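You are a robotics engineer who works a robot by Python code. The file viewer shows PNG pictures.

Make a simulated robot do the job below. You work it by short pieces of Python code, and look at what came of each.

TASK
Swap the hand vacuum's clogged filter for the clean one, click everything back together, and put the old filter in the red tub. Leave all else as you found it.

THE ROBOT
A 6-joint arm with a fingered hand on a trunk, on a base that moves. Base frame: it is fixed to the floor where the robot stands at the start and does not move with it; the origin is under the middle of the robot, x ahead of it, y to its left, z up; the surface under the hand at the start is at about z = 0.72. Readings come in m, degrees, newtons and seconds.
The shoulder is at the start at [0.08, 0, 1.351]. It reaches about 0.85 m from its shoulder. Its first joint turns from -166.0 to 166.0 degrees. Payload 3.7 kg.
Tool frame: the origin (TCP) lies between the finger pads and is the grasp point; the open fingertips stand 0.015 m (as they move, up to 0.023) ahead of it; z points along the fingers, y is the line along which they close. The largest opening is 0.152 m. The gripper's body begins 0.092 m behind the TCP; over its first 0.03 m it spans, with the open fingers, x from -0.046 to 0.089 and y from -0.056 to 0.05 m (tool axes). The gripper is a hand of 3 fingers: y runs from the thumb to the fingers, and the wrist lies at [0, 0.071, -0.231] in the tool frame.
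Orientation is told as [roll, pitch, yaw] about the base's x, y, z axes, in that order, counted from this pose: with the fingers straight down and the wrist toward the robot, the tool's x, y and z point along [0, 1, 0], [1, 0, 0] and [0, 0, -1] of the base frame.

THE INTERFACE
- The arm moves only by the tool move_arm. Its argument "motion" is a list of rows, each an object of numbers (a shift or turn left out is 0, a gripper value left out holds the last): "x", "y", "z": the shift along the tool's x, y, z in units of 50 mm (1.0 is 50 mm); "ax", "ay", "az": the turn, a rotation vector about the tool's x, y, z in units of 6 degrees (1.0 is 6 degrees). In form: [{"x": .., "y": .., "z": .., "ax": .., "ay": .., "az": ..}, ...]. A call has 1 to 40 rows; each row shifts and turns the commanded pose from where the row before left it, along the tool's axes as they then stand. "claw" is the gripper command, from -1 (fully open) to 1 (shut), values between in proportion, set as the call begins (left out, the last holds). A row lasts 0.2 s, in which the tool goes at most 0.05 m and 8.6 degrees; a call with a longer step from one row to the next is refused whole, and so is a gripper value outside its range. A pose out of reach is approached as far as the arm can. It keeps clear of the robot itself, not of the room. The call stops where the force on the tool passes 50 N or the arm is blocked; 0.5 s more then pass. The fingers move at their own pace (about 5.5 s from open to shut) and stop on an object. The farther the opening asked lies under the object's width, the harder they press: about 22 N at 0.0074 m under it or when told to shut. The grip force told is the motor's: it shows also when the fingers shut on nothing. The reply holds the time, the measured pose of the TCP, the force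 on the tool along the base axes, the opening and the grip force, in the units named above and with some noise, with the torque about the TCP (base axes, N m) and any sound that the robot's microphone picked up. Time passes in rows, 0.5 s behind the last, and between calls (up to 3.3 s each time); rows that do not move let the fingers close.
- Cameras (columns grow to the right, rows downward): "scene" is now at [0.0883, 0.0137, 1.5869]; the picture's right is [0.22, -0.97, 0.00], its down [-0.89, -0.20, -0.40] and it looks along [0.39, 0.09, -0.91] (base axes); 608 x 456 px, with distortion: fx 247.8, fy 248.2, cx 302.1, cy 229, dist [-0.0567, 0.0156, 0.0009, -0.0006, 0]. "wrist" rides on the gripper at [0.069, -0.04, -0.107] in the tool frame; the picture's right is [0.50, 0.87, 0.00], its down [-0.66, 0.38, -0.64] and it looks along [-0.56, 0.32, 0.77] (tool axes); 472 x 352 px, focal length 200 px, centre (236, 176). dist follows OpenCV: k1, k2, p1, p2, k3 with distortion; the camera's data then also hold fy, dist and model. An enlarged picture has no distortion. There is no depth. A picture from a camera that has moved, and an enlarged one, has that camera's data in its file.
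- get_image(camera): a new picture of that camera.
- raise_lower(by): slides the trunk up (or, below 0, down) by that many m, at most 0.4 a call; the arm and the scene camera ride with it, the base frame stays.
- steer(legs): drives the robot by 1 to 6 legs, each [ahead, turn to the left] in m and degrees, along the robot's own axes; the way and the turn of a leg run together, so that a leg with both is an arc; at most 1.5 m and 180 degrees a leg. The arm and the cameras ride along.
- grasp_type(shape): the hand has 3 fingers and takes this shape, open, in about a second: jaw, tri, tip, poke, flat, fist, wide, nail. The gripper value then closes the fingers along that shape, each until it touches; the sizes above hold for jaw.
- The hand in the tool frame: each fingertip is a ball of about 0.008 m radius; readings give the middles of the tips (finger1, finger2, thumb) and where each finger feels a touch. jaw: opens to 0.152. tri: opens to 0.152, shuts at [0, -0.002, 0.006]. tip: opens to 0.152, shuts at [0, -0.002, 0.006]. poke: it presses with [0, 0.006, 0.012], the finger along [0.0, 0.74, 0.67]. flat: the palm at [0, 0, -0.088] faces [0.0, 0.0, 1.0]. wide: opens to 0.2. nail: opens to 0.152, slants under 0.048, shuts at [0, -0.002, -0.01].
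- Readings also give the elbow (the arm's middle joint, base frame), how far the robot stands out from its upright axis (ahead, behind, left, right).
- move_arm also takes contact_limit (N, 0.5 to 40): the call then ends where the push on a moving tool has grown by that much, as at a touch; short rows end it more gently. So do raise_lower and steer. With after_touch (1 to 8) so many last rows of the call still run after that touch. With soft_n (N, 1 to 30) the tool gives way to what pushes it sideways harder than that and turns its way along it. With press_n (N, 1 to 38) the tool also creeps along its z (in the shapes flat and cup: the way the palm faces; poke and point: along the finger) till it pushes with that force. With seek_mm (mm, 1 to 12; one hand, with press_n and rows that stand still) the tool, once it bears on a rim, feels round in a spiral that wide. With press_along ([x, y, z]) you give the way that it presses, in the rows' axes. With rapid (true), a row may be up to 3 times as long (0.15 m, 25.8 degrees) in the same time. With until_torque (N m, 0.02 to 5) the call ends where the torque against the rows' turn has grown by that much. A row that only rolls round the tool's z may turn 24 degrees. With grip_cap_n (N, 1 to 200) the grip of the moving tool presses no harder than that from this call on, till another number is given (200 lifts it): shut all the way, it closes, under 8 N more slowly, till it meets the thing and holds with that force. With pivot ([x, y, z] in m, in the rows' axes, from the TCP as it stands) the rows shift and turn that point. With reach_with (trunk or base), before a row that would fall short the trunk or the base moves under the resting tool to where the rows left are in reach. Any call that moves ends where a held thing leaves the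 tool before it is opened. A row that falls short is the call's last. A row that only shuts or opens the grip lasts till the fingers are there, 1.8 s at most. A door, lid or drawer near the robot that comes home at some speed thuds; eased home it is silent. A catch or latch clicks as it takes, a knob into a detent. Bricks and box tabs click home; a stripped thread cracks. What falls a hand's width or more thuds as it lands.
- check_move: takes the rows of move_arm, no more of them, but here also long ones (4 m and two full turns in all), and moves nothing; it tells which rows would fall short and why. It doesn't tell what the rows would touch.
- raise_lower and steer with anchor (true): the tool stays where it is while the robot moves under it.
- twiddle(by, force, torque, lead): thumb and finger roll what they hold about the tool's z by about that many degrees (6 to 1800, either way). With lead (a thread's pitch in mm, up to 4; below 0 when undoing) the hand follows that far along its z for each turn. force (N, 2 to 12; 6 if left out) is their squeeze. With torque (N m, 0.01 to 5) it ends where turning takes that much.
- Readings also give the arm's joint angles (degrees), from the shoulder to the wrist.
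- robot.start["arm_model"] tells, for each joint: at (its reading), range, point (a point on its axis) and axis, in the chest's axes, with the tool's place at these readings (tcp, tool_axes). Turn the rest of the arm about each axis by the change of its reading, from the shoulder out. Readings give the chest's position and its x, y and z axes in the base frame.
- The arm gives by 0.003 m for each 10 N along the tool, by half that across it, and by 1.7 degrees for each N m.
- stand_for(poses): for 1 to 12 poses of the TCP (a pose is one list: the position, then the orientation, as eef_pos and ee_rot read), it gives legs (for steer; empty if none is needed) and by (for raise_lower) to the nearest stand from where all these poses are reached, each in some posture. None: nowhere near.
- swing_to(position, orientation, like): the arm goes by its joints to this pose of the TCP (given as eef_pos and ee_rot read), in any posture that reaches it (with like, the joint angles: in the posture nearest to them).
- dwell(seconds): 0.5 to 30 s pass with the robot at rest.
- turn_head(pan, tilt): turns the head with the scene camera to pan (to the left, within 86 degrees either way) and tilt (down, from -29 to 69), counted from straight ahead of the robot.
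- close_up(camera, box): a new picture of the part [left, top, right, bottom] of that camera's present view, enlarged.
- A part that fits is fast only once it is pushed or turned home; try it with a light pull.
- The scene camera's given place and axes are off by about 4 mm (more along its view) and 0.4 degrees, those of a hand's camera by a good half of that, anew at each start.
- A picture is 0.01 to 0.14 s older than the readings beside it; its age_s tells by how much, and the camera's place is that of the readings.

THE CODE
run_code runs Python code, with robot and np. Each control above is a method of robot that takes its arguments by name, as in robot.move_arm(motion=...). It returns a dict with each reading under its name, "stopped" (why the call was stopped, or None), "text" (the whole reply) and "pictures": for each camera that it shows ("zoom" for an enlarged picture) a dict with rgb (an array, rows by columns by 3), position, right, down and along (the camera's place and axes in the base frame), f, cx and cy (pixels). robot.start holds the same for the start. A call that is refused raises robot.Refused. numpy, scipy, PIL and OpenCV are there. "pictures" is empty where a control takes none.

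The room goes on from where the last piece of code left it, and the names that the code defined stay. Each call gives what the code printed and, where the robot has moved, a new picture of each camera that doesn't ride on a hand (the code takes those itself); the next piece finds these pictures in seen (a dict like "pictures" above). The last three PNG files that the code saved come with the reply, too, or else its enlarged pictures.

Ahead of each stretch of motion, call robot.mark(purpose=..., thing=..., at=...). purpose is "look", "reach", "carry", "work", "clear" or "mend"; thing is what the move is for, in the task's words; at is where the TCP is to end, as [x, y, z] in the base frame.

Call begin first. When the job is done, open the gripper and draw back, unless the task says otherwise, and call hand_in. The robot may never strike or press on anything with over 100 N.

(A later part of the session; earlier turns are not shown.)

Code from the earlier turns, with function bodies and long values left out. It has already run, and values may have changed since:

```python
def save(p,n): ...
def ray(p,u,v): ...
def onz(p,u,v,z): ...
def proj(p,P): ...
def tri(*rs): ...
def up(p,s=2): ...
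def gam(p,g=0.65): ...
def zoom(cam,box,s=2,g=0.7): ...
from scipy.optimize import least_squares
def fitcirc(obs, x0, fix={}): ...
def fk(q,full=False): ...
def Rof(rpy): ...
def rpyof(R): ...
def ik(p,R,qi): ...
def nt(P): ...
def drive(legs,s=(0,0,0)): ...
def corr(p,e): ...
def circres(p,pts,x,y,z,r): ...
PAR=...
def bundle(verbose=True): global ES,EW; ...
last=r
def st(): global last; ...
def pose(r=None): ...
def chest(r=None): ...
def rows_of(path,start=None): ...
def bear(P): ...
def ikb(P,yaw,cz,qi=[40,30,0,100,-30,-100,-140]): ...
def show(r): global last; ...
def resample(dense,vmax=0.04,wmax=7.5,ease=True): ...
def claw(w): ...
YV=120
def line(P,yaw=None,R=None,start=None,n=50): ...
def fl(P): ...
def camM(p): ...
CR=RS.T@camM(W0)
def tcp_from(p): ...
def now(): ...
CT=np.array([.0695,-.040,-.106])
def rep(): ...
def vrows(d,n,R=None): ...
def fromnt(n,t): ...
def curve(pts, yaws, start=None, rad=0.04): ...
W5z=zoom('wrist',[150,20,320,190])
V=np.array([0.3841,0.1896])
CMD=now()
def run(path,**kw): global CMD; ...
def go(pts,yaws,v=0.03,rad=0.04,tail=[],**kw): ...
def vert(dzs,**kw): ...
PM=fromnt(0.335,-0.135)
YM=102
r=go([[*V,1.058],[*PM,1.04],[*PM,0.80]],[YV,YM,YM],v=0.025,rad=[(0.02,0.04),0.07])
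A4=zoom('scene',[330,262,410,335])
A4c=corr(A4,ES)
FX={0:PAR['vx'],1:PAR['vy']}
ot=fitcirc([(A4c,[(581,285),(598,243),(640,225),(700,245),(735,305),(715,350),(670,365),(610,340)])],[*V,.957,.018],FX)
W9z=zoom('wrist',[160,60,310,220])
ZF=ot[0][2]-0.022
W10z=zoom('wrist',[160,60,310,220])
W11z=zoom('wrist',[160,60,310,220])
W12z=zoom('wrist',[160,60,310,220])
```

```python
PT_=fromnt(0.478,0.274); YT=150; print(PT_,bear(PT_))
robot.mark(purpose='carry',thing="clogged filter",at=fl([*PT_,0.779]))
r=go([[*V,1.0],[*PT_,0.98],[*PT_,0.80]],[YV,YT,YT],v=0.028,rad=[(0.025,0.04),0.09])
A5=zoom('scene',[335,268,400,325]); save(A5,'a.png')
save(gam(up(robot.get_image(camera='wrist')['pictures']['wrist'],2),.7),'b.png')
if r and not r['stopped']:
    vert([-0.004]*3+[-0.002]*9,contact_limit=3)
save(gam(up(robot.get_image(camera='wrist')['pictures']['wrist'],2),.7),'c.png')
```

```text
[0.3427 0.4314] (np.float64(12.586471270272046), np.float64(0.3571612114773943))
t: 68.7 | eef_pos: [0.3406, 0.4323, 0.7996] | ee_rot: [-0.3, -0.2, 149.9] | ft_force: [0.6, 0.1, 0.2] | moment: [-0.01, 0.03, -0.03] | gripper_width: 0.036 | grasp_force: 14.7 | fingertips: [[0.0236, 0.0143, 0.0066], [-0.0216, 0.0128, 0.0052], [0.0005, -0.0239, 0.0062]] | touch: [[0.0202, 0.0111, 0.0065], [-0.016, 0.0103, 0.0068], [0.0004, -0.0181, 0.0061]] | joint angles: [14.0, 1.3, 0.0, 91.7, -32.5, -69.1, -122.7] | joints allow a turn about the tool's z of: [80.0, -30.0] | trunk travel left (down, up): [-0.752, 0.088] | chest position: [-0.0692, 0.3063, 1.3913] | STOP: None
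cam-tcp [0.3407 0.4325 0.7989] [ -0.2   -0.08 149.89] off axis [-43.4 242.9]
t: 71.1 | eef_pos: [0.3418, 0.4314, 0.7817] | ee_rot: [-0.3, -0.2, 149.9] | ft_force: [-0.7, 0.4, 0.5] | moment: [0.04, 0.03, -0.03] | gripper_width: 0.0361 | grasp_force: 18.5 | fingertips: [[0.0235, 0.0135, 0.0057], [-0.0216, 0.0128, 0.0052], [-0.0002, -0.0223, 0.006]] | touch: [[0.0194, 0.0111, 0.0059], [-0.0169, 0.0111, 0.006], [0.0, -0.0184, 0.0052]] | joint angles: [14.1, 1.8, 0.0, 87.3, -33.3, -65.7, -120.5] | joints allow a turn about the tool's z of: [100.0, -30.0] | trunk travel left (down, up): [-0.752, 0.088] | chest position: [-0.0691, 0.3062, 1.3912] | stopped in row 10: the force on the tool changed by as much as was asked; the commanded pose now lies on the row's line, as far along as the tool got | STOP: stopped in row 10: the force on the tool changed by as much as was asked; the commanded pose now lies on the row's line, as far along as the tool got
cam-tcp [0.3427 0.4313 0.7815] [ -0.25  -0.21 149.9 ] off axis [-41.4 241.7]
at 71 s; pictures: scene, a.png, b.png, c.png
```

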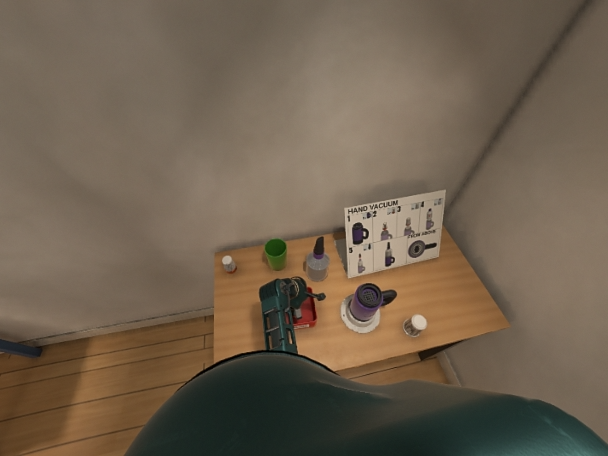

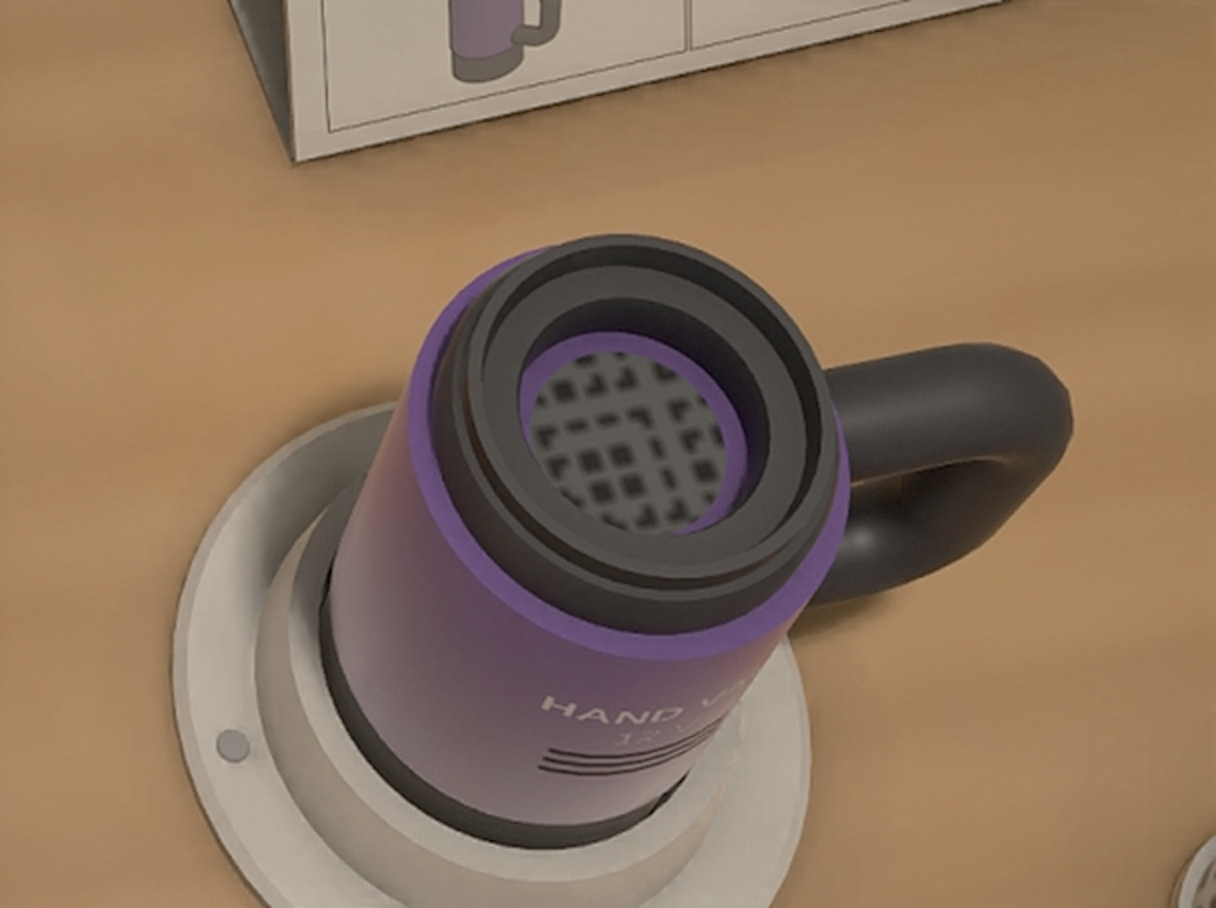

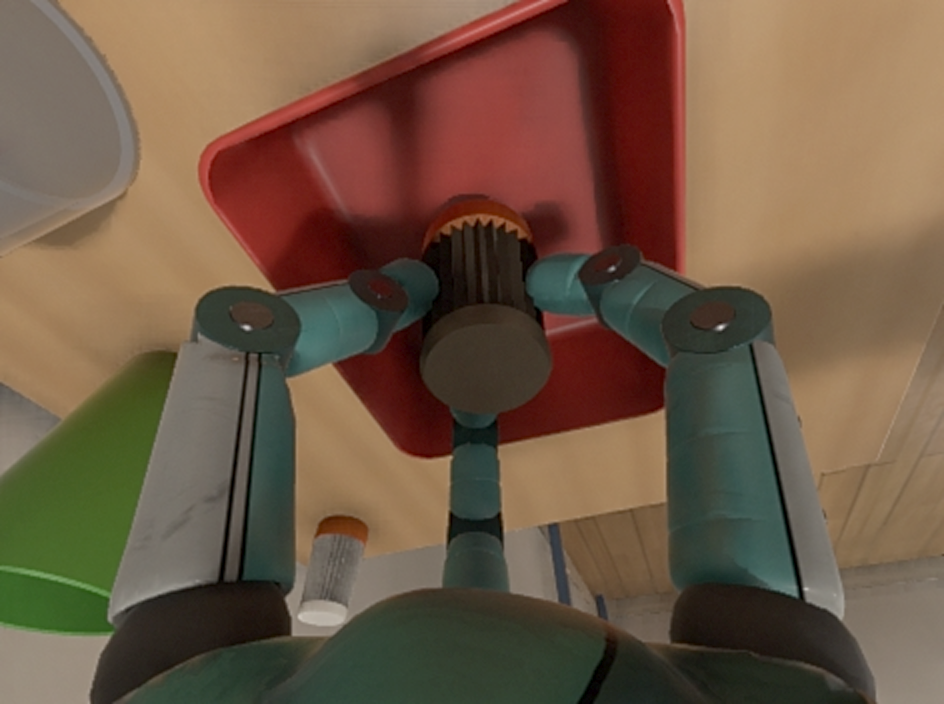

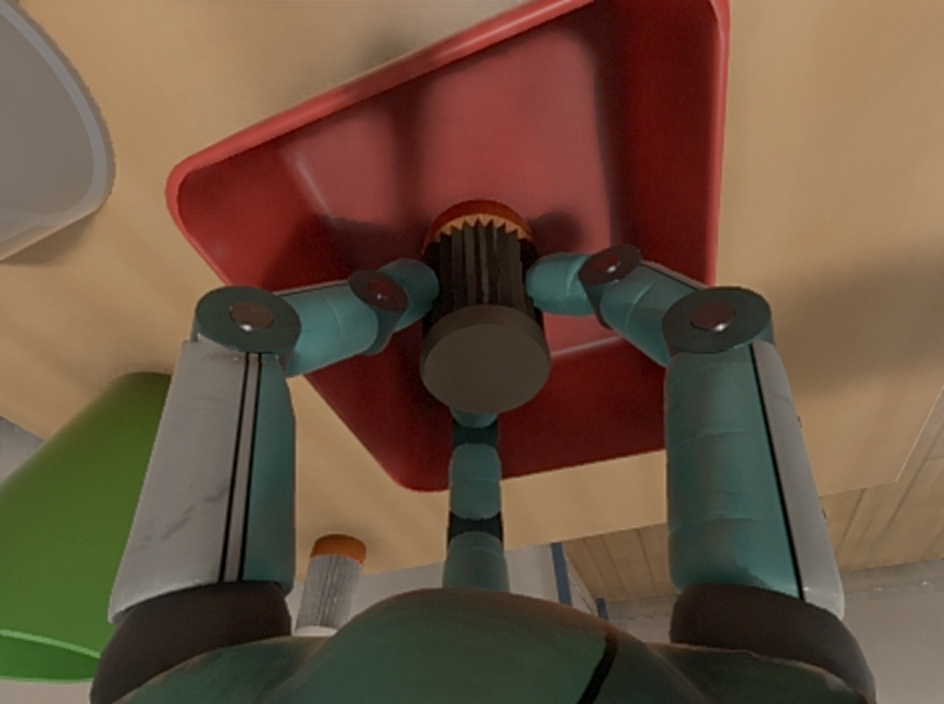

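```python
robot.mark(purpose='clear',thing="clogged filter",at=fl([*PT_,0.87]))
show(robot.move_arm(motion=[{}],claw=claw(0.06)))
PF=np.array([PAR['fx'],PAR['fy']]); YF=180
robot.mark(purpose='reach',thing="clean filter",at=fl([*PF,0.775]))
r=go([[*PT_,0.90],[*PF,0.99]],[YT,YF],v=0.032,rad=[(0.065,0.1)])
if r and not r['stopped']:
    z0=last['chest position'][2]
    show(robot.raise_lower(by=-0.165)); s=rep(); print(CMD[0]+[0,0,-0.165])
save(gam(up(robot.get_image(camera='wrist')['pictures']['wrist'],2),.7),'a.png')
W13z=zoom('wrist',[180,60,290,160]); save(W13z,'b.png')
```

```text
t: 72.2 | eef_pos: [0.3415, 0.4313, 0.7815] | ee_rot: [-0.3, -0.2, 149.9] | ft_force: [-0.2, -0.1, -1.3] | mean force: [0.43, -0.2, 0.69] | moment: [0.0, -0.01, 0.01] | gripper_width: 0.0615 | grasp_force: 0.0 | fingertips: [[0.0335, 0.0192, 0.0062], [-0.0327, 0.0194, 0.0058], [-0.0008, -0.0373, 0.0063]] | joint angles: [14.1, 1.8, 0.0, 87.2, -33.4, -65.7, -120.4] | joints allow a turn about the tool's z of: [100.0, -30.0] | trunk travel left (down, up): [-0.752, 0.088] | chest position: [-0.0692, 0.3062, 1.3913] | STOP: None
t: 76.0 | eef_pos: [0.4636, 0.7314, 0.9886] | ee_rot: [0.1, 0.0, 179.8] | ft_force: [0.5, -0.6, -0.4] | moment: [0.01, 0.0, 0.03] | gripper_width: 0.0609 | grasp_force: 0.0 | fingertips: [[0.0335, 0.0192, 0.0062], [-0.0327, 0.0194, 0.0058], [-0.0008, -0.0373, 0.0063]] | joint angles: [-7.9, 50.8, 0.0, 50.4, -27.8, -72.2, -134.4] | joints allow a turn about the tool's z of: [30.0, -30.0] | trunk travel left (down, up): [-0.752, 0.088] | chest position: [-0.0693, 0.3061, 1.3913] | STOP: None
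cam-tcp [0.4658 0.7336 0.9882] [ -0.02   0.02 179.79] off axis [ 81.7 544. ]
t: 78.4 | eef_pos: [0.4629, 0.7321, 0.8242] | ee_rot: [-0.1, 0.0, 179.6] | ft_force: [0.3, 0.2, -1.0] | moment: [-0.03, 0.03, -0.03] | gripper_width: 0.0609 | grasp_force: 0.1 | fingertips: [[0.0335, 0.0192, 0.0062], [-0.0327, 0.0194, 0.0058], [-0.0008, -0.0373, 0.0063]] | joint angles: [-7.9, 50.9, 0.0, 50.1, -27.9, -72.0, -134.3] | trunk travel left (down, up): [-0.587, 0.253] | chest position: [-0.0691, 0.3048, 1.2279] | STOP: None
cam-tcp [0.4656 0.7328 0.8245] [ -0.01  -0.01 179.82] off axis [ 81.5 543.2]
[0.4655 0.7315 0.825 ]
at 78 s; pictures: scene, a.png, b.png
```

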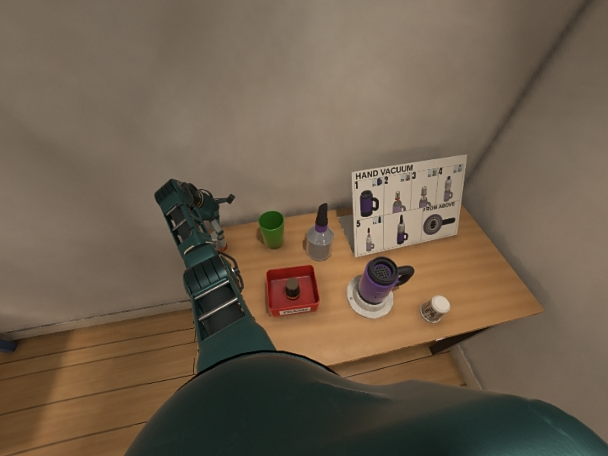

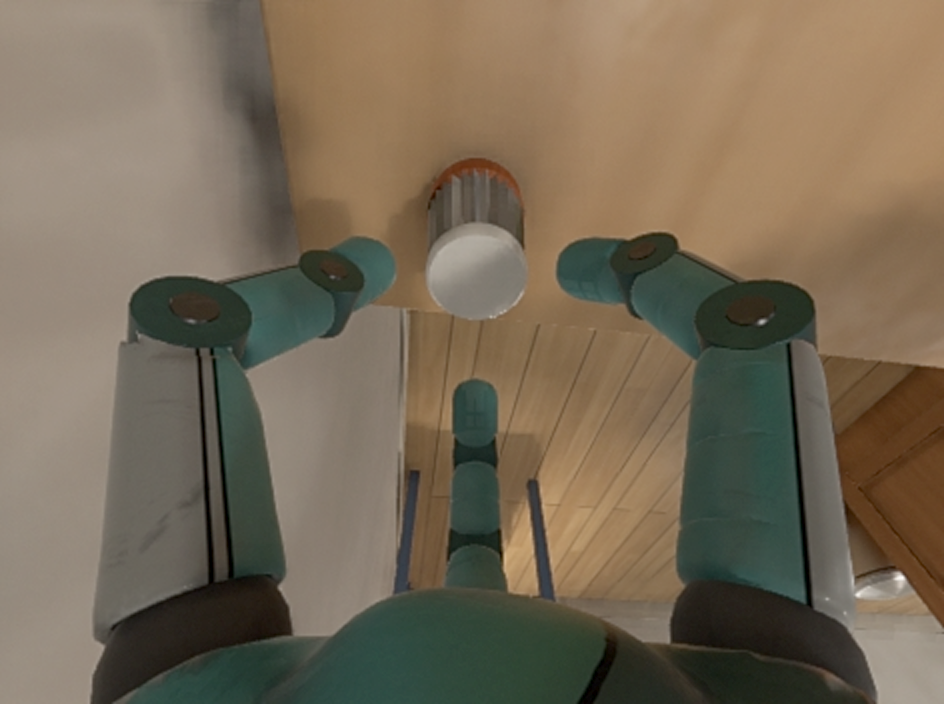

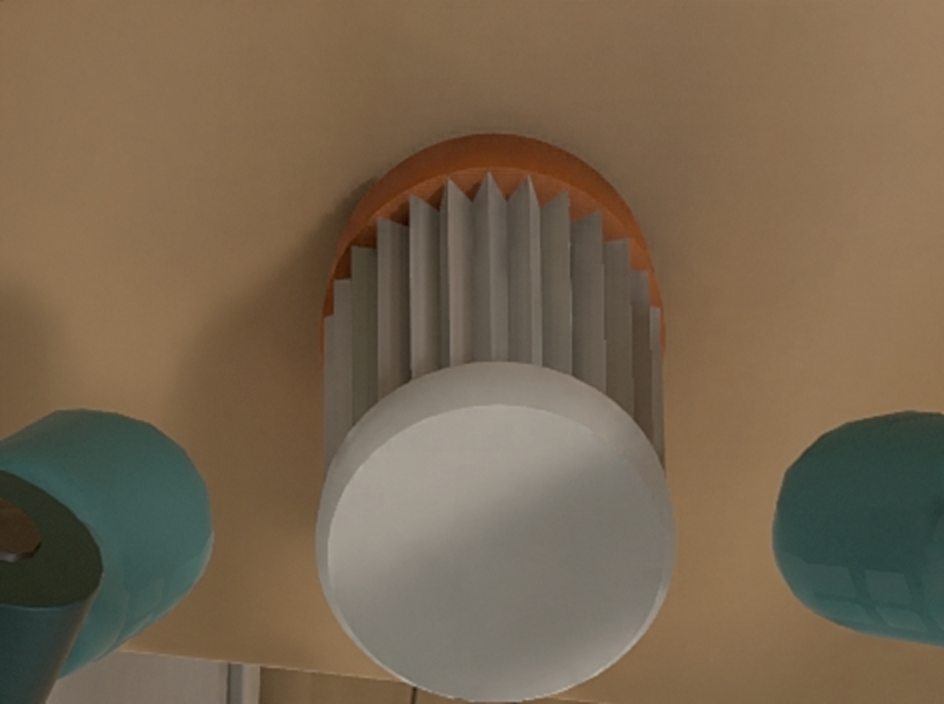

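```python
def toolcam(p):
    q=dict(p); F=np.diag([1,-1,-1.])   # z up version of the tool frame
    q['position']=F@CT; q['right'],q['down'],q['along']=(F@CR).T; return corr(q,EW)
def cfit(p,pts,x0,fix={}):
    idx=[i for i in range(4) if i not in fix]
    def full(x):
        f=np.array(x0,float); f[idx]=x
        for k,v in fix.items(): f[k]=v
        return f
    s=least_squares(lambda x:circres(p,pts,*full(x)),np.array(x0,float)[idx],x_scale=.001)
    return full(s.x),round(float(np.sqrt(np.mean(s.fun**2))),1)
top13=[(328,555),(355,475),(420,421),(497,404),(580,424),(640,480),(666,560),(635,645),(570,689),(495,701),(420,686),(355,637)]
bot13=[(355,210),(395,167),(445,140),(495,133),(550,146),(600,178),(636,222)]
print('new top',cfit(toolcam(W13z),top13,[0,0,-.03,.018],{3:.0183}),cfit(toolcam(W13z),top13,[0,0,-.03,.018],{2:.7965-.8245}))
print('new bot',cfit(toolcam(W13z),bot13,[0,0,-.1,.024],{2:.7205-.8245,3:.024}))
print('new top world',cfit(corr(W13z,EW),top13,[*PF,.797,.018],{3:.0183}))
top10=[(349,535),(380,470),(440,437),(490,430),(550,441),(605,478),(631,540),(600,598),(545,629),(490,636),(430,626),(375,590)]
top11=[(376,545),(405,485),(465,450),(515,444),(575,455),(630,492),(652,548),(620,607),(565,636),(512,642),(455,632),(400,600)]
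print('old top open',cfit(toolcam(W10z),top10,[0,0,.02,.018],{3:.0183}),cfit(corr(W10z,EW),top10,[*V,.957,.018],{3:.0183}))
print('old top gripped',cfit(toolcam(W11z),top11,[0,0,.02,.018],{3:.0183}))
print('old bot gripped',cfit(toolcam(W12z),[(380,235),(410,201),(450,179),(488,173),(530,180),(570,205),(597,240)],[0,0,-.055,.024],{2:-.055,3:.024}))
print('neck gripped',cfit(toolcam(W5z),[(388,468),(425,433),(482,418),(540,433),(578,470)],[0,0,-.024,.0197],{2:-.024,3:.0197}))
```

```text
new top (array([ 0.0026,  0.0013, -0.0245,  0.0183]), 1.7) (array([ 0.0009,  0.0003, -0.028 ,  0.0188]), 1.7)
new bot (array([ 0.0021,  0.0014, -0.104 ,  0.024 ]), 1.2)
new top world (array([0.4669, 0.7302, 0.8   , 0.0183]), 1.7)
old top open (array([0.0019, 0.001 , 0.0241, 0.0183]), 1.4) (array([0.3839, 0.1885, 0.9597, 0.0183]), 1.4)
old top gripped (array([ 0.0011, -0.0033,  0.0229,  0.0183]), 1.7)
old bot gripped (array([-0.0004, -0.0005, -0.055 ,  0.024 ]), 0.5)
neck gripped (array([-0.001 ,  0.0002, -0.024 ,  0.0197]), 0.3)
at 78 s; pictures: none, as the robot has not moved
```

```python
CMD=(CMD[0]+[0,0,-0.165],CMD[1])
PF=np.array([0.4667,0.7296])
go([[*PF,0.777]],[YF],v=0.015,tail=[-0.003,-0.001],claw=claw(0.056))
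W14z=zoom('wrist',[160,60,310,220]); save(W14z,'b.png')
```

```text
t: 80.2 | eef_pos: [0.4653, 0.7305, 0.771] | ee_rot: [0.0, -0.1, 179.6] | ft_force: [1.0, -0.1, -0.1] | moment: [0.04, 0.01, 0.03] | gripper_width: 0.0551 | grasp_force: 0.1 | fingertips: [[0.0313, 0.0181, 0.0061], [-0.031, 0.0179, 0.0058], [0.0, -0.0373, 0.007]] | joint angles: [-7.7, 51.7, 0.0, 37.0, -30.4, -61.2, -128.0] | joints allow a turn about the tool's z of: [10.0, -30.0] | trunk travel left (down, up): [-0.587, 0.253] | chest position: [-0.0689, 0.305, 1.2278] | STOP: None
cam-tcp [0.4673 0.7326 0.7713] [ -0.01   0.02 179.65] off axis [ 83.2 543. ]
at 80 s; pictures: scene, b.png
```

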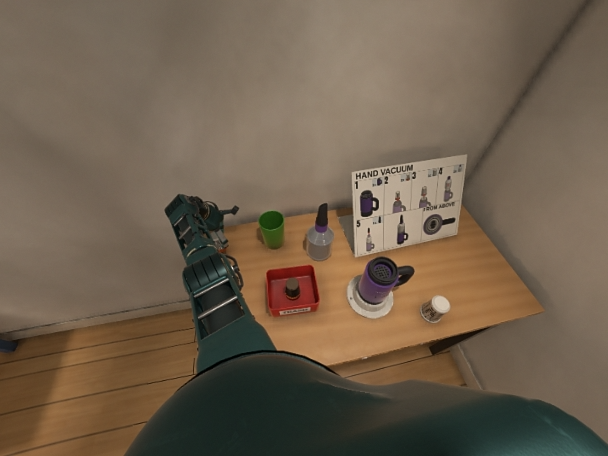

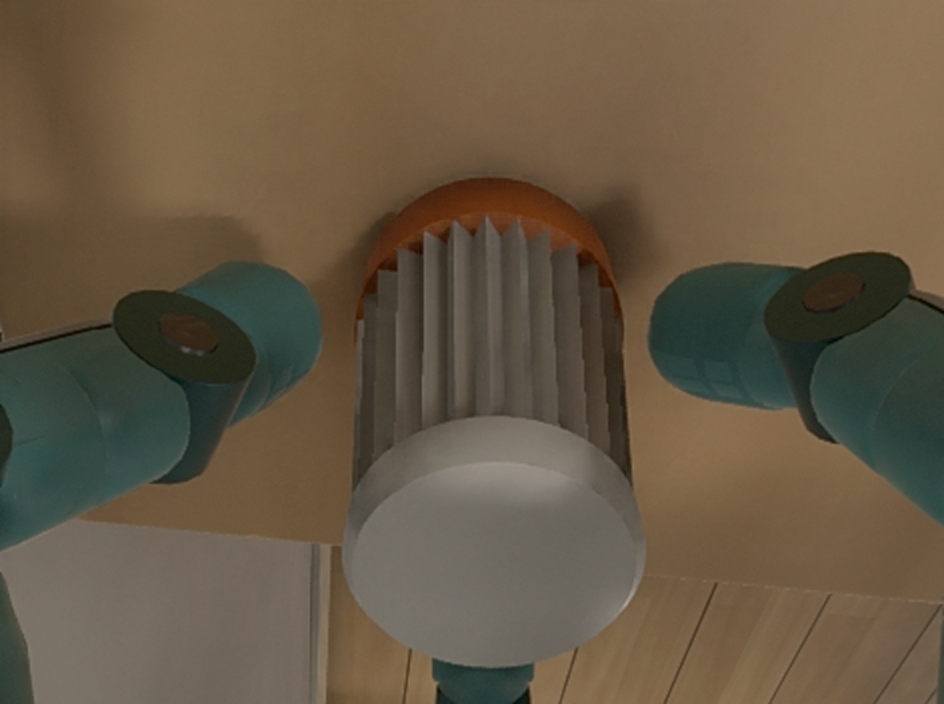

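```python
top14=[(349,565),(378,505),(440,469),(495,461),(555,471),(612,508),(638,570),(605,630),(550,660),(495,667),(435,658),(378,625)]
bot14=[(380,238),(410,204),(450,183),(490,177),(530,184),(570,206),(600,240)]
a=cfit(toolcam(W14z),top14,[0,0,.02,.018],{3:.0183}); b=cfit(toolcam(W14z),bot14,[0,0,-.05,.024],{2:a[0][2]-.0765,3:.024}); print(a,b)
off=(a[0][:2]+b[0][:2])/2-[0,-0.0007]; d=CMD[1]@np.array([off[0],-off[1],0]); print(off,d)
run([(CMD[0]+d,CMD[1])]*7,claw=1,grip_cap_n=12)
W15z=zoom('wrist',[160,60,310,220]); save(W15z,'b.png')
```

```text
(array([0.0014, 0.0001, 0.0291, 0.0183]), 1.1) (array([ 0.0014,  0.0003, -0.0474,  0.024 ]), 0.4)
[0.0014 0.0009] [ 0.0009 -0.0014  0.    ]
t: 81.6 | eef_pos: [0.4655, 0.7301, 0.7717] | ee_rot: [0.0, -0.1, 179.6] | ft_force: [-0.4, 0.6, 0.0] | mean force: [0.36, 0.08, 0.1] | moment: [0.02, 0.03, 0.01] | gripper_width: 0.0357 | grasp_force: 9.1 | fingertips: [[0.0234, 0.0141, 0.006], [-0.0242, 0.0145, 0.0055], [0.0004, -0.0258, 0.0074]] | touch: [[0.0185, 0.0108, 0.0062], [-0.0187, 0.0114, 0.0068], [0.0, -0.0203, 0.0073]] | joint angles: [-7.6, 51.5, 0.0, 37.4, -30.3, -61.3, -128.2] | joints allow a turn about the tool's z of: [10.0, -30.0] | trunk travel left (down, up): [-0.587, 0.253] | chest position: [-0.0689, 0.305, 1.2278] | STOP: None
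cam-tcp [0.4673 0.7308 0.772 ] [ -0.05   0.05 179.79] off axis [ 83.2 541.2]
at 82 s; pictures: scene, b.png
```

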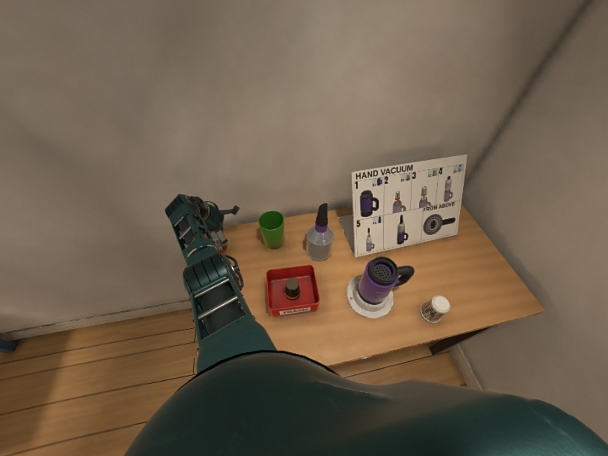

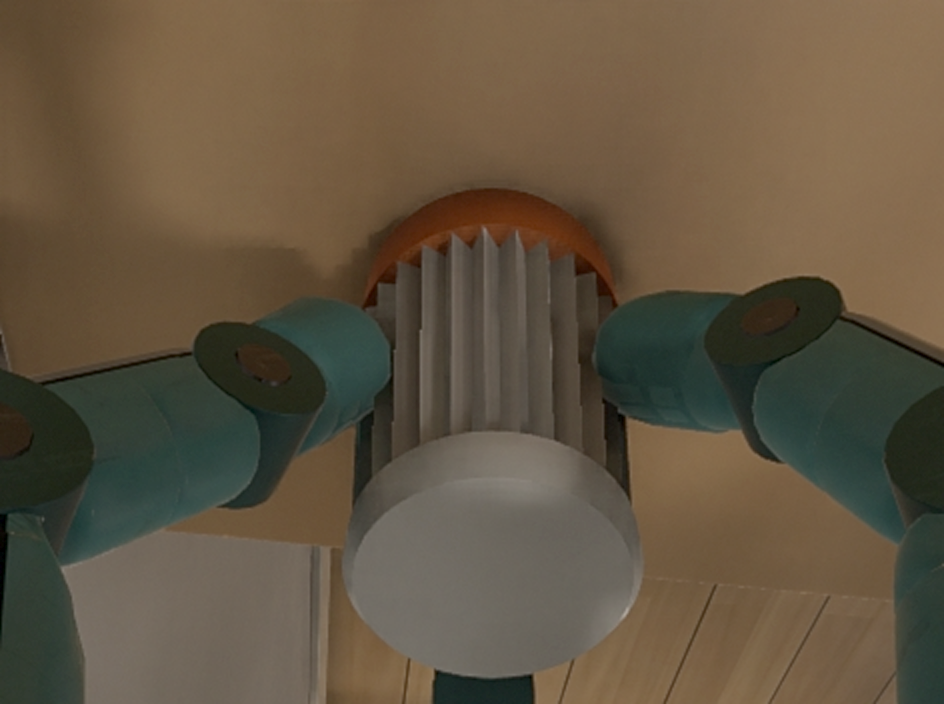

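```python
robot.mark(purpose='carry',thing="clean filter",at=fl([*V,0.932]))
r=show(robot.raise_lower(by=0.165)); rep(); CMD=(CMD[0]+[0,0,0.165],CMD[1])
if not r['stopped'] and r['gripper_width']>0.03:
    go([[0.40,0.52,1.01],[*V,1.01],[*V,0.968]],[157,YV,YV],v=0.03,rad=[0.1,(0.06,0.025)],tail=[-0.003,-0.001])
W16z=zoom('wrist',[160,60,310,220]); save(W16z,'b.png'); save(zoom('scene',[340,270,410,335]),'a.png')
```

```text
t: 84.4 | eef_pos: [0.4644, 0.7293, 0.9356] | ee_rot: [0.0, -0.1, 179.8] | ft_force: [-0.5, -0.4, -0.5] | moment: [0.0, -0.02, 0.02] | gripper_width: 0.0357 | grasp_force: 9.0 | fingertips: [[0.0234, 0.0141, 0.006], [-0.0242, 0.0145, 0.0055], [0.0004, -0.0258, 0.0074]] | touch: [[0.0185, 0.0102, 0.0067], [-0.0182, 0.0107, 0.0075], [0.0006, -0.0202, 0.0067]] | joint angles: [-7.6, 51.4, 0.0, 37.8, -30.2, -61.6, -128.4] | trunk travel left (down, up): [-0.752, 0.088] | chest position: [-0.0696, 0.3063, 1.3906] | STOP: None
cam-tcp [0.4664 0.7298 0.9362] [  0.06  -0.05 179.75] off axis [ 82.3 540.2]
t: 89.7 | eef_pos: [0.3792, 0.1917, 0.9614] | ee_rot: [-0.2, -0.3, 120.0] | ft_force: [0.1, -0.6, -0.5] | moment: [0.02, -0.02, 0.01] | gripper_width: 0.0363 | grasp_force: 8.4 | fingertips: [[0.0239, 0.0145, 0.0069], [-0.0242, 0.0145, 0.0055], [0.0002, -0.0252, 0.0055]] | touch: [[0.0191, 0.0106, 0.0072], [-0.019, 0.0109, 0.0059], [-0.0003, -0.0203, 0.0072]] | joint angles: [52.0, 15.9, 0.0, 108.8, -26.2, -93.3, -145.1] | joints allow a turn about the tool's z of: [40.0, -30.0] | trunk travel left (down, up): [-0.752, 0.088] | chest position: [-0.0697, 0.3061, 1.3906] | STOP: None
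cam-tcp [0.3811 0.192  0.9629] [ -0.23  -0.23 119.89] off axis [-3.   2.4]
at 90 s; pictures: scene, b.png, a.png
```

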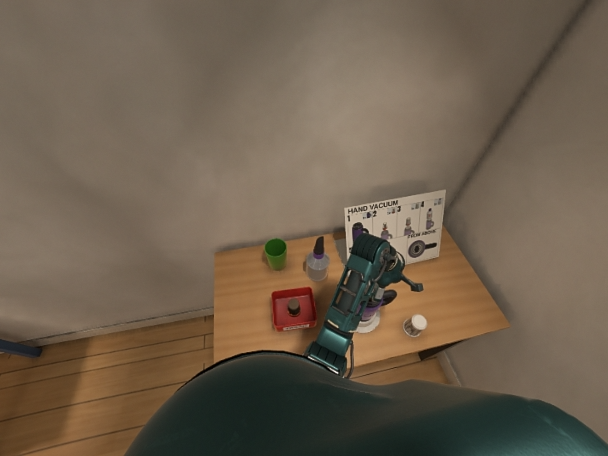

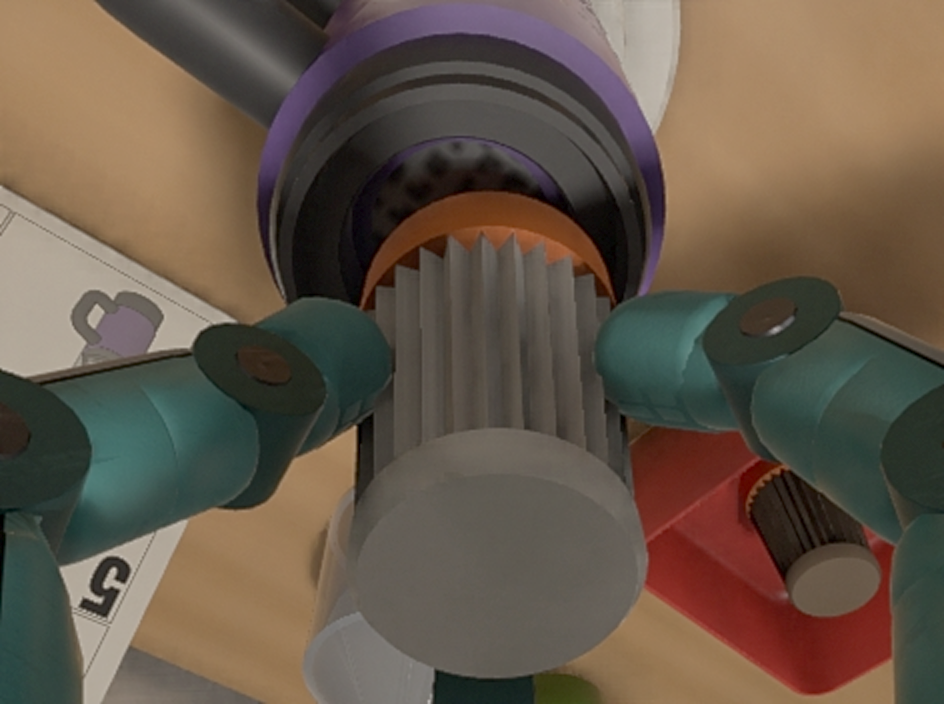

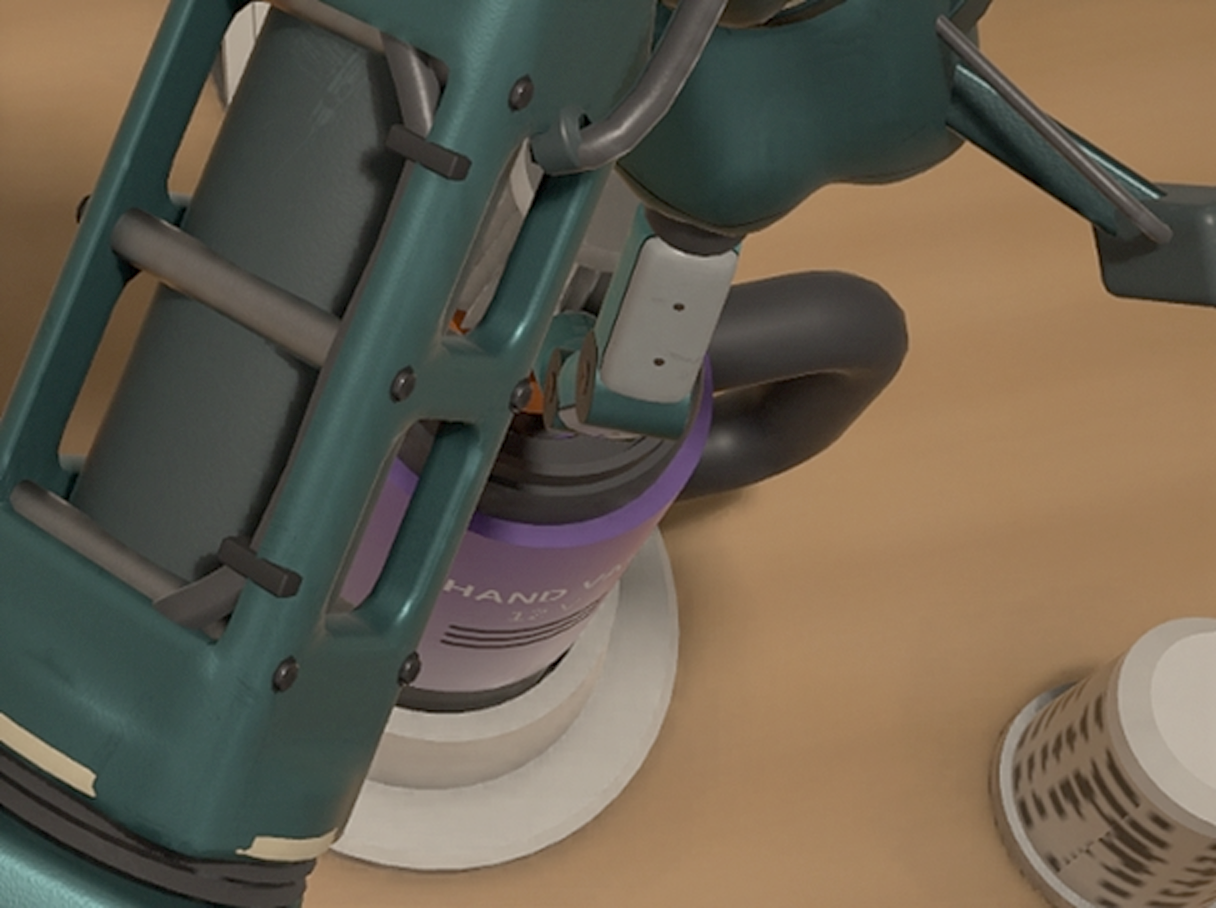

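```python
s=now(); BZ=0.003
def rel(p,body_pts,part_pts,part_drop,part_r):
    tc=toolcam(p); a,R=tcp_from(p)
    b=cfit(tc,body_pts,[0,0,-.08,.045],{2:0.88-a[2]+BZ,3:.045}); bf=cfit(tc,body_pts,[0,0,-.08,.045],{3:.045})
    f=cfit(tc,part_pts,[0,0,-.05,part_r],{2:-part_drop+BZ,3:part_r})
    F=np.diag([1,-1,-1.]); d=R@F@(b[0][:3]-f[0][:3]); print('body',b,bf,'part',f,'world shift',d); return d
bot16=[(380,252),(410,217),(450,197),(487,191),(530,198),(570,221),(598,255)]
pur16=[(257,200),(275,130),(320,72),(390,23),(465,6),(540,22),(605,68),(650,135),(665,205),(655,265),(268,262)]
d=rel(W16z,pur16,bot16,0.0515,.024)
print(cfit(toolcam(W16z),[(375,178),(410,148),(462,135),(515,149),(550,180)],[0,0,-.08,.026],{2:0.881-s[0][2]+BZ,3:.0262}))
print(cfit(corr(A5,ES),[(519,400),(545,330),(620,297),(700,322),(760,390),(768,450),(730,517),(660,536),(580,507),(535,455)],[*V,.895,.026],{2:.896}))
top16=[(352,577),(380,520),(440,483),(497,475),(560,485),(615,522),(641,580),(608,642),(550,672),(497,678),(435,668),(380,636)]
print(cfit(toolcam(W16z),top16,[0,0,.02,.018],{3:.0183}))
```

```text
body (array([-0.0018,  0.0047, -0.0799,  0.045 ]), 2.4) (array([-0.002 ,  0.0047, -0.081 ,  0.045 ]), 2.3) part (array([-0.0012, -0.0011, -0.0485,  0.024 ]), 0.3) world shift [ 0.0035 -0.0045 -0.0315]
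(array([-0.0057,  0.0025, -0.0789,  0.0262]), 2.0)
(array([0.3835, 0.1891, 0.896 , 0.0252]), 0.9)
(array([ 0.0005, -0.0008,  0.0301,  0.0183]), 1.2)
at 90 s; pictures: none, as the robot has not moved
```

```python
p,R=CMD; dd=np.array([d[0],d[1],0])
run([(p+dd*0.6+[0,0,-.002],R),(p+dd+[0,0,-.005],R),(p+dd+[0,0,-.008],R),(p+dd+[0,0,-.010],R)])
W17z=zoom('wrist',[160,60,310,220]); save(W17z,'b.png')
```

```text
t: 91.0 | eef_pos: [0.3827, 0.1868, 0.9512] | ee_rot: [-0.2, -0.3, 120.0] | ft_force: [-0.3, 0.3, -0.3] | moment: [-0.01, 0.02, 0.02] | gripper_width: 0.0368 | grasp_force: 8.2 | fingertips: [[0.0248, 0.0141, 0.0062], [-0.0242, 0.0138, 0.005], [0.0003, -0.026, 0.0061]] | touch: [[0.0185, 0.0098, 0.0073], [-0.0188, 0.0113, 0.0056], [0.0002, -0.0198, 0.0068]] | joint angles: [52.6, 16.1, 0.0, 105.9, -25.8, -90.7, -144.4] | joints allow a turn about the tool's z of: [50.0, -30.0] | trunk travel left (down, up): [-0.752, 0.088] | chest position: [-0.0697, 0.306, 1.3906] | STOP: None
cam-tcp [0.385  0.1868 0.9501] [ -0.16  -0.27 120.01] off axis [ 0.9 -2.8]
at 91 s; pictures: scene, b.png
```

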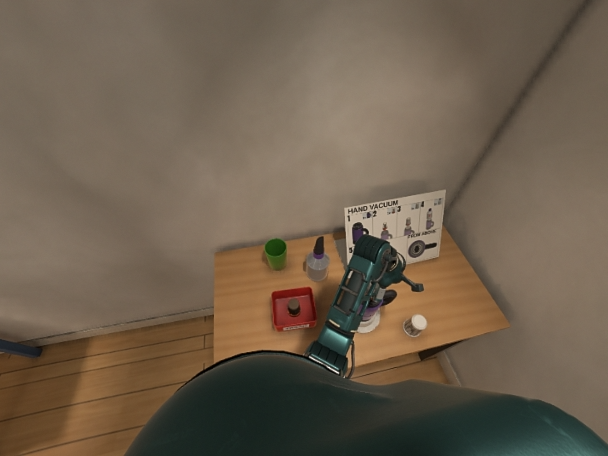

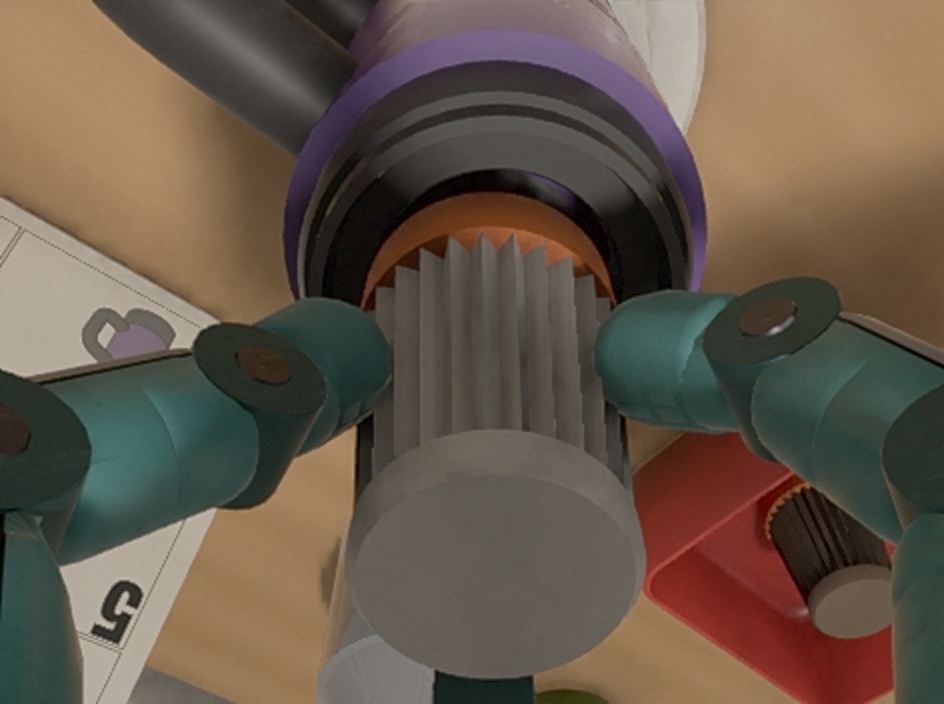

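```python
pur17=[(283,230),(300,158),(345,99),(420,46),(497,29),(575,46),(640,94),(690,165),(707,235),(700,275),(290,280)]
bot17=[(380,253),(410,218),(450,198),(487,192),(530,199),(570,222),(598,256)]
d=rel(W17z,pur17,bot17,0.0515,.024)
s=now()
print(cfit(toolcam(W17z),[(400,205),(445,177),(495,168),(545,178),(590,207)],[0,0,-.08,.026],{2:0.895-s[0][2]+BZ,3:.0252}))
```

```text
body (array([ 0.0002, -0.0019, -0.0671,  0.045 ]), 3.3) (array([-0.0002, -0.0022, -0.0702,  0.045 ]), 2.5) part (array([-0.0013, -0.0012, -0.0485,  0.024 ]), 0.3) world shift [-0.0017  0.     -0.0186]
(array([ 0.0009, -0.0011, -0.0521,  0.0252]), 0.7)
at 91 s; pictures: none, as the robot has not moved
```

```python
p,R=CMD; dd=np.array([-0.0017,-0.0003,0])
path=[(p+dd,R)]+[(p+dd+[0,0,-z],R) for z in np.cumsum([0.001]+[0.002]*11)]
run(path,contact_limit=5)
W18z=zoom('wrist',[160,60,310,220]); save(W18z,'b.png')
```

```text
t: 94.1 | eef_pos: [0.3826, 0.1857, 0.9292] | ee_rot: [-0.2, -0.3, 120.0] | ft_force: [0.2, 0.2, 2.2] | moment: [-0.02, 0.0, -0.01] | gripper_width: 0.0366 | grasp_force: 9.1 | fingertips: [[0.0248, 0.0141, 0.0062], [-0.0237, 0.0137, 0.0061], [0.0006, -0.0255, 0.0059]] | touch: [[0.0192, 0.0099, 0.0064], [-0.0193, 0.0112, 0.0054], [0.0001, -0.0205, 0.0068]] | joint angles: [52.6, 14.5, 0.0, 103.3, -25.9, -86.8, -142.5] | joints allow a turn about the tool's z of: [50.0, -30.0] | trunk travel left (down, up): [-0.752, 0.088] | chest position: [-0.07, 0.3065, 1.3907] | STOP: None
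cam-tcp [0.3838 0.1859 0.9293] [ -0.17  -0.02 119.85] off axis [-0.3 -3.7]
at 94 s; pictures: scene, b.png
```

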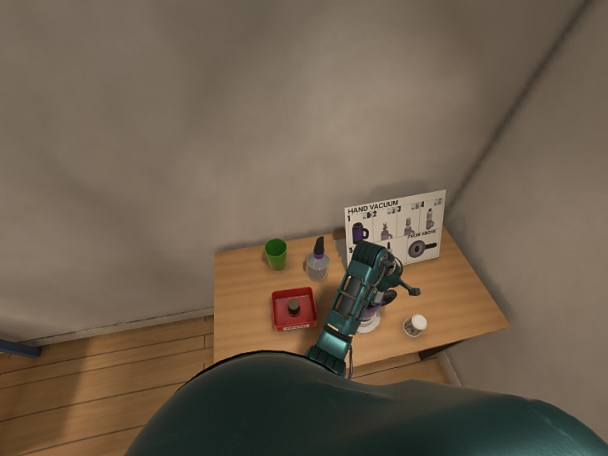

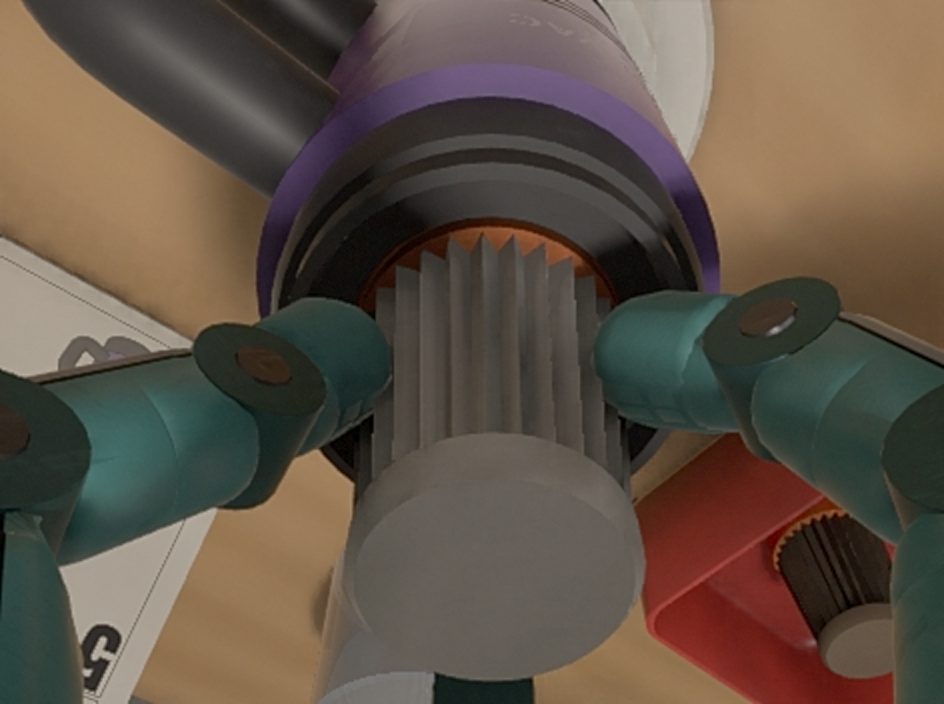

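```python
print(CMD[0]); CMD=(CMD[0]+[-0.003,0.0005,-0.002],CMD[1])
robot.mark(purpose='clear',thing="clean filter",at=fl([*V,1.0]))
show(robot.move_arm(motion=[{}],claw=claw(0.074)))
W19z=zoom('wrist',[160,60,310,220]); save(W19z,'a.png')
robot.mark(purpose='reach',thing="filter's mesh cover",at=fl([*PM,0.78]))
go([[*CMD[0][:2],1.015],[*PM,1.015],[*PM,0.784]],[YV,YM,YM],v=0.03,rad=[(0.035,0.05),(0.06,0.1)],tail=[-0.003,-0.001])
W20z=zoom('wrist',[160,60,310,220]); save(W20z,'b.png')
A6=zoom('scene',[330,262,410,335]); save(A6,'c.png')
```

```text
[0.3859 0.1848 0.931 ]
t: 95.4 | eef_pos: [0.3819, 0.1859, 0.9282] | ee_rot: [-0.2, -0.3, 120.0] | ft_force: [-0.3, -0.7, -0.3] | mean force: [0.15, 0.45, 0.98] | moment: [-0.01, -0.01, 0.01] | gripper_width: 0.073 | grasp_force: 0.0 | fingertips: [[0.0386, 0.0221, 0.0063], [-0.0395, 0.0227, 0.0061], [-0.0001, -0.0449, 0.0061]] | joint angles: [52.6, 14.4, 0.0, 103.2, -25.9, -86.7, -142.5] | joints allow a turn about the tool's z of: [50.0, -30.0] | trunk travel left (down, up): [-0.752, 0.088] | chest position: [-0.0697, 0.306, 1.3906] | STOP: None
t: 99.7 | eef_pos: [0.3601, 0.0003, 0.7795] | ee_rot: [0.0, -0.3, 101.5] | ft_force: [-0.3, 0.4, 0.0] | moment: [0.0, 0.01, -0.04] | gripper_width: 0.0735 | grasp_force: 0.2 | fingertips: [[0.0386, 0.0221, 0.0063], [-0.0395, 0.0227, 0.0061], [-0.0001, -0.0449, 0.0061]] | joint angles: [74.7, 32.2, 0.0, 40.6, -34.5, -45.7, -122.0] | joints allow a turn about the tool's z of: [20.0, -30.0] | trunk travel left (down, up): [-0.752, 0.088] | chest position: [-0.0697, 0.3059, 1.3906] | STOP: None
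cam-tcp [0.3618 0.0002 0.779 ] [  0.06  -0.29 101.54] off axis [ -22.3 -189.4]
at 100 s; pictures: scene, a.png, b.png, c.png
```

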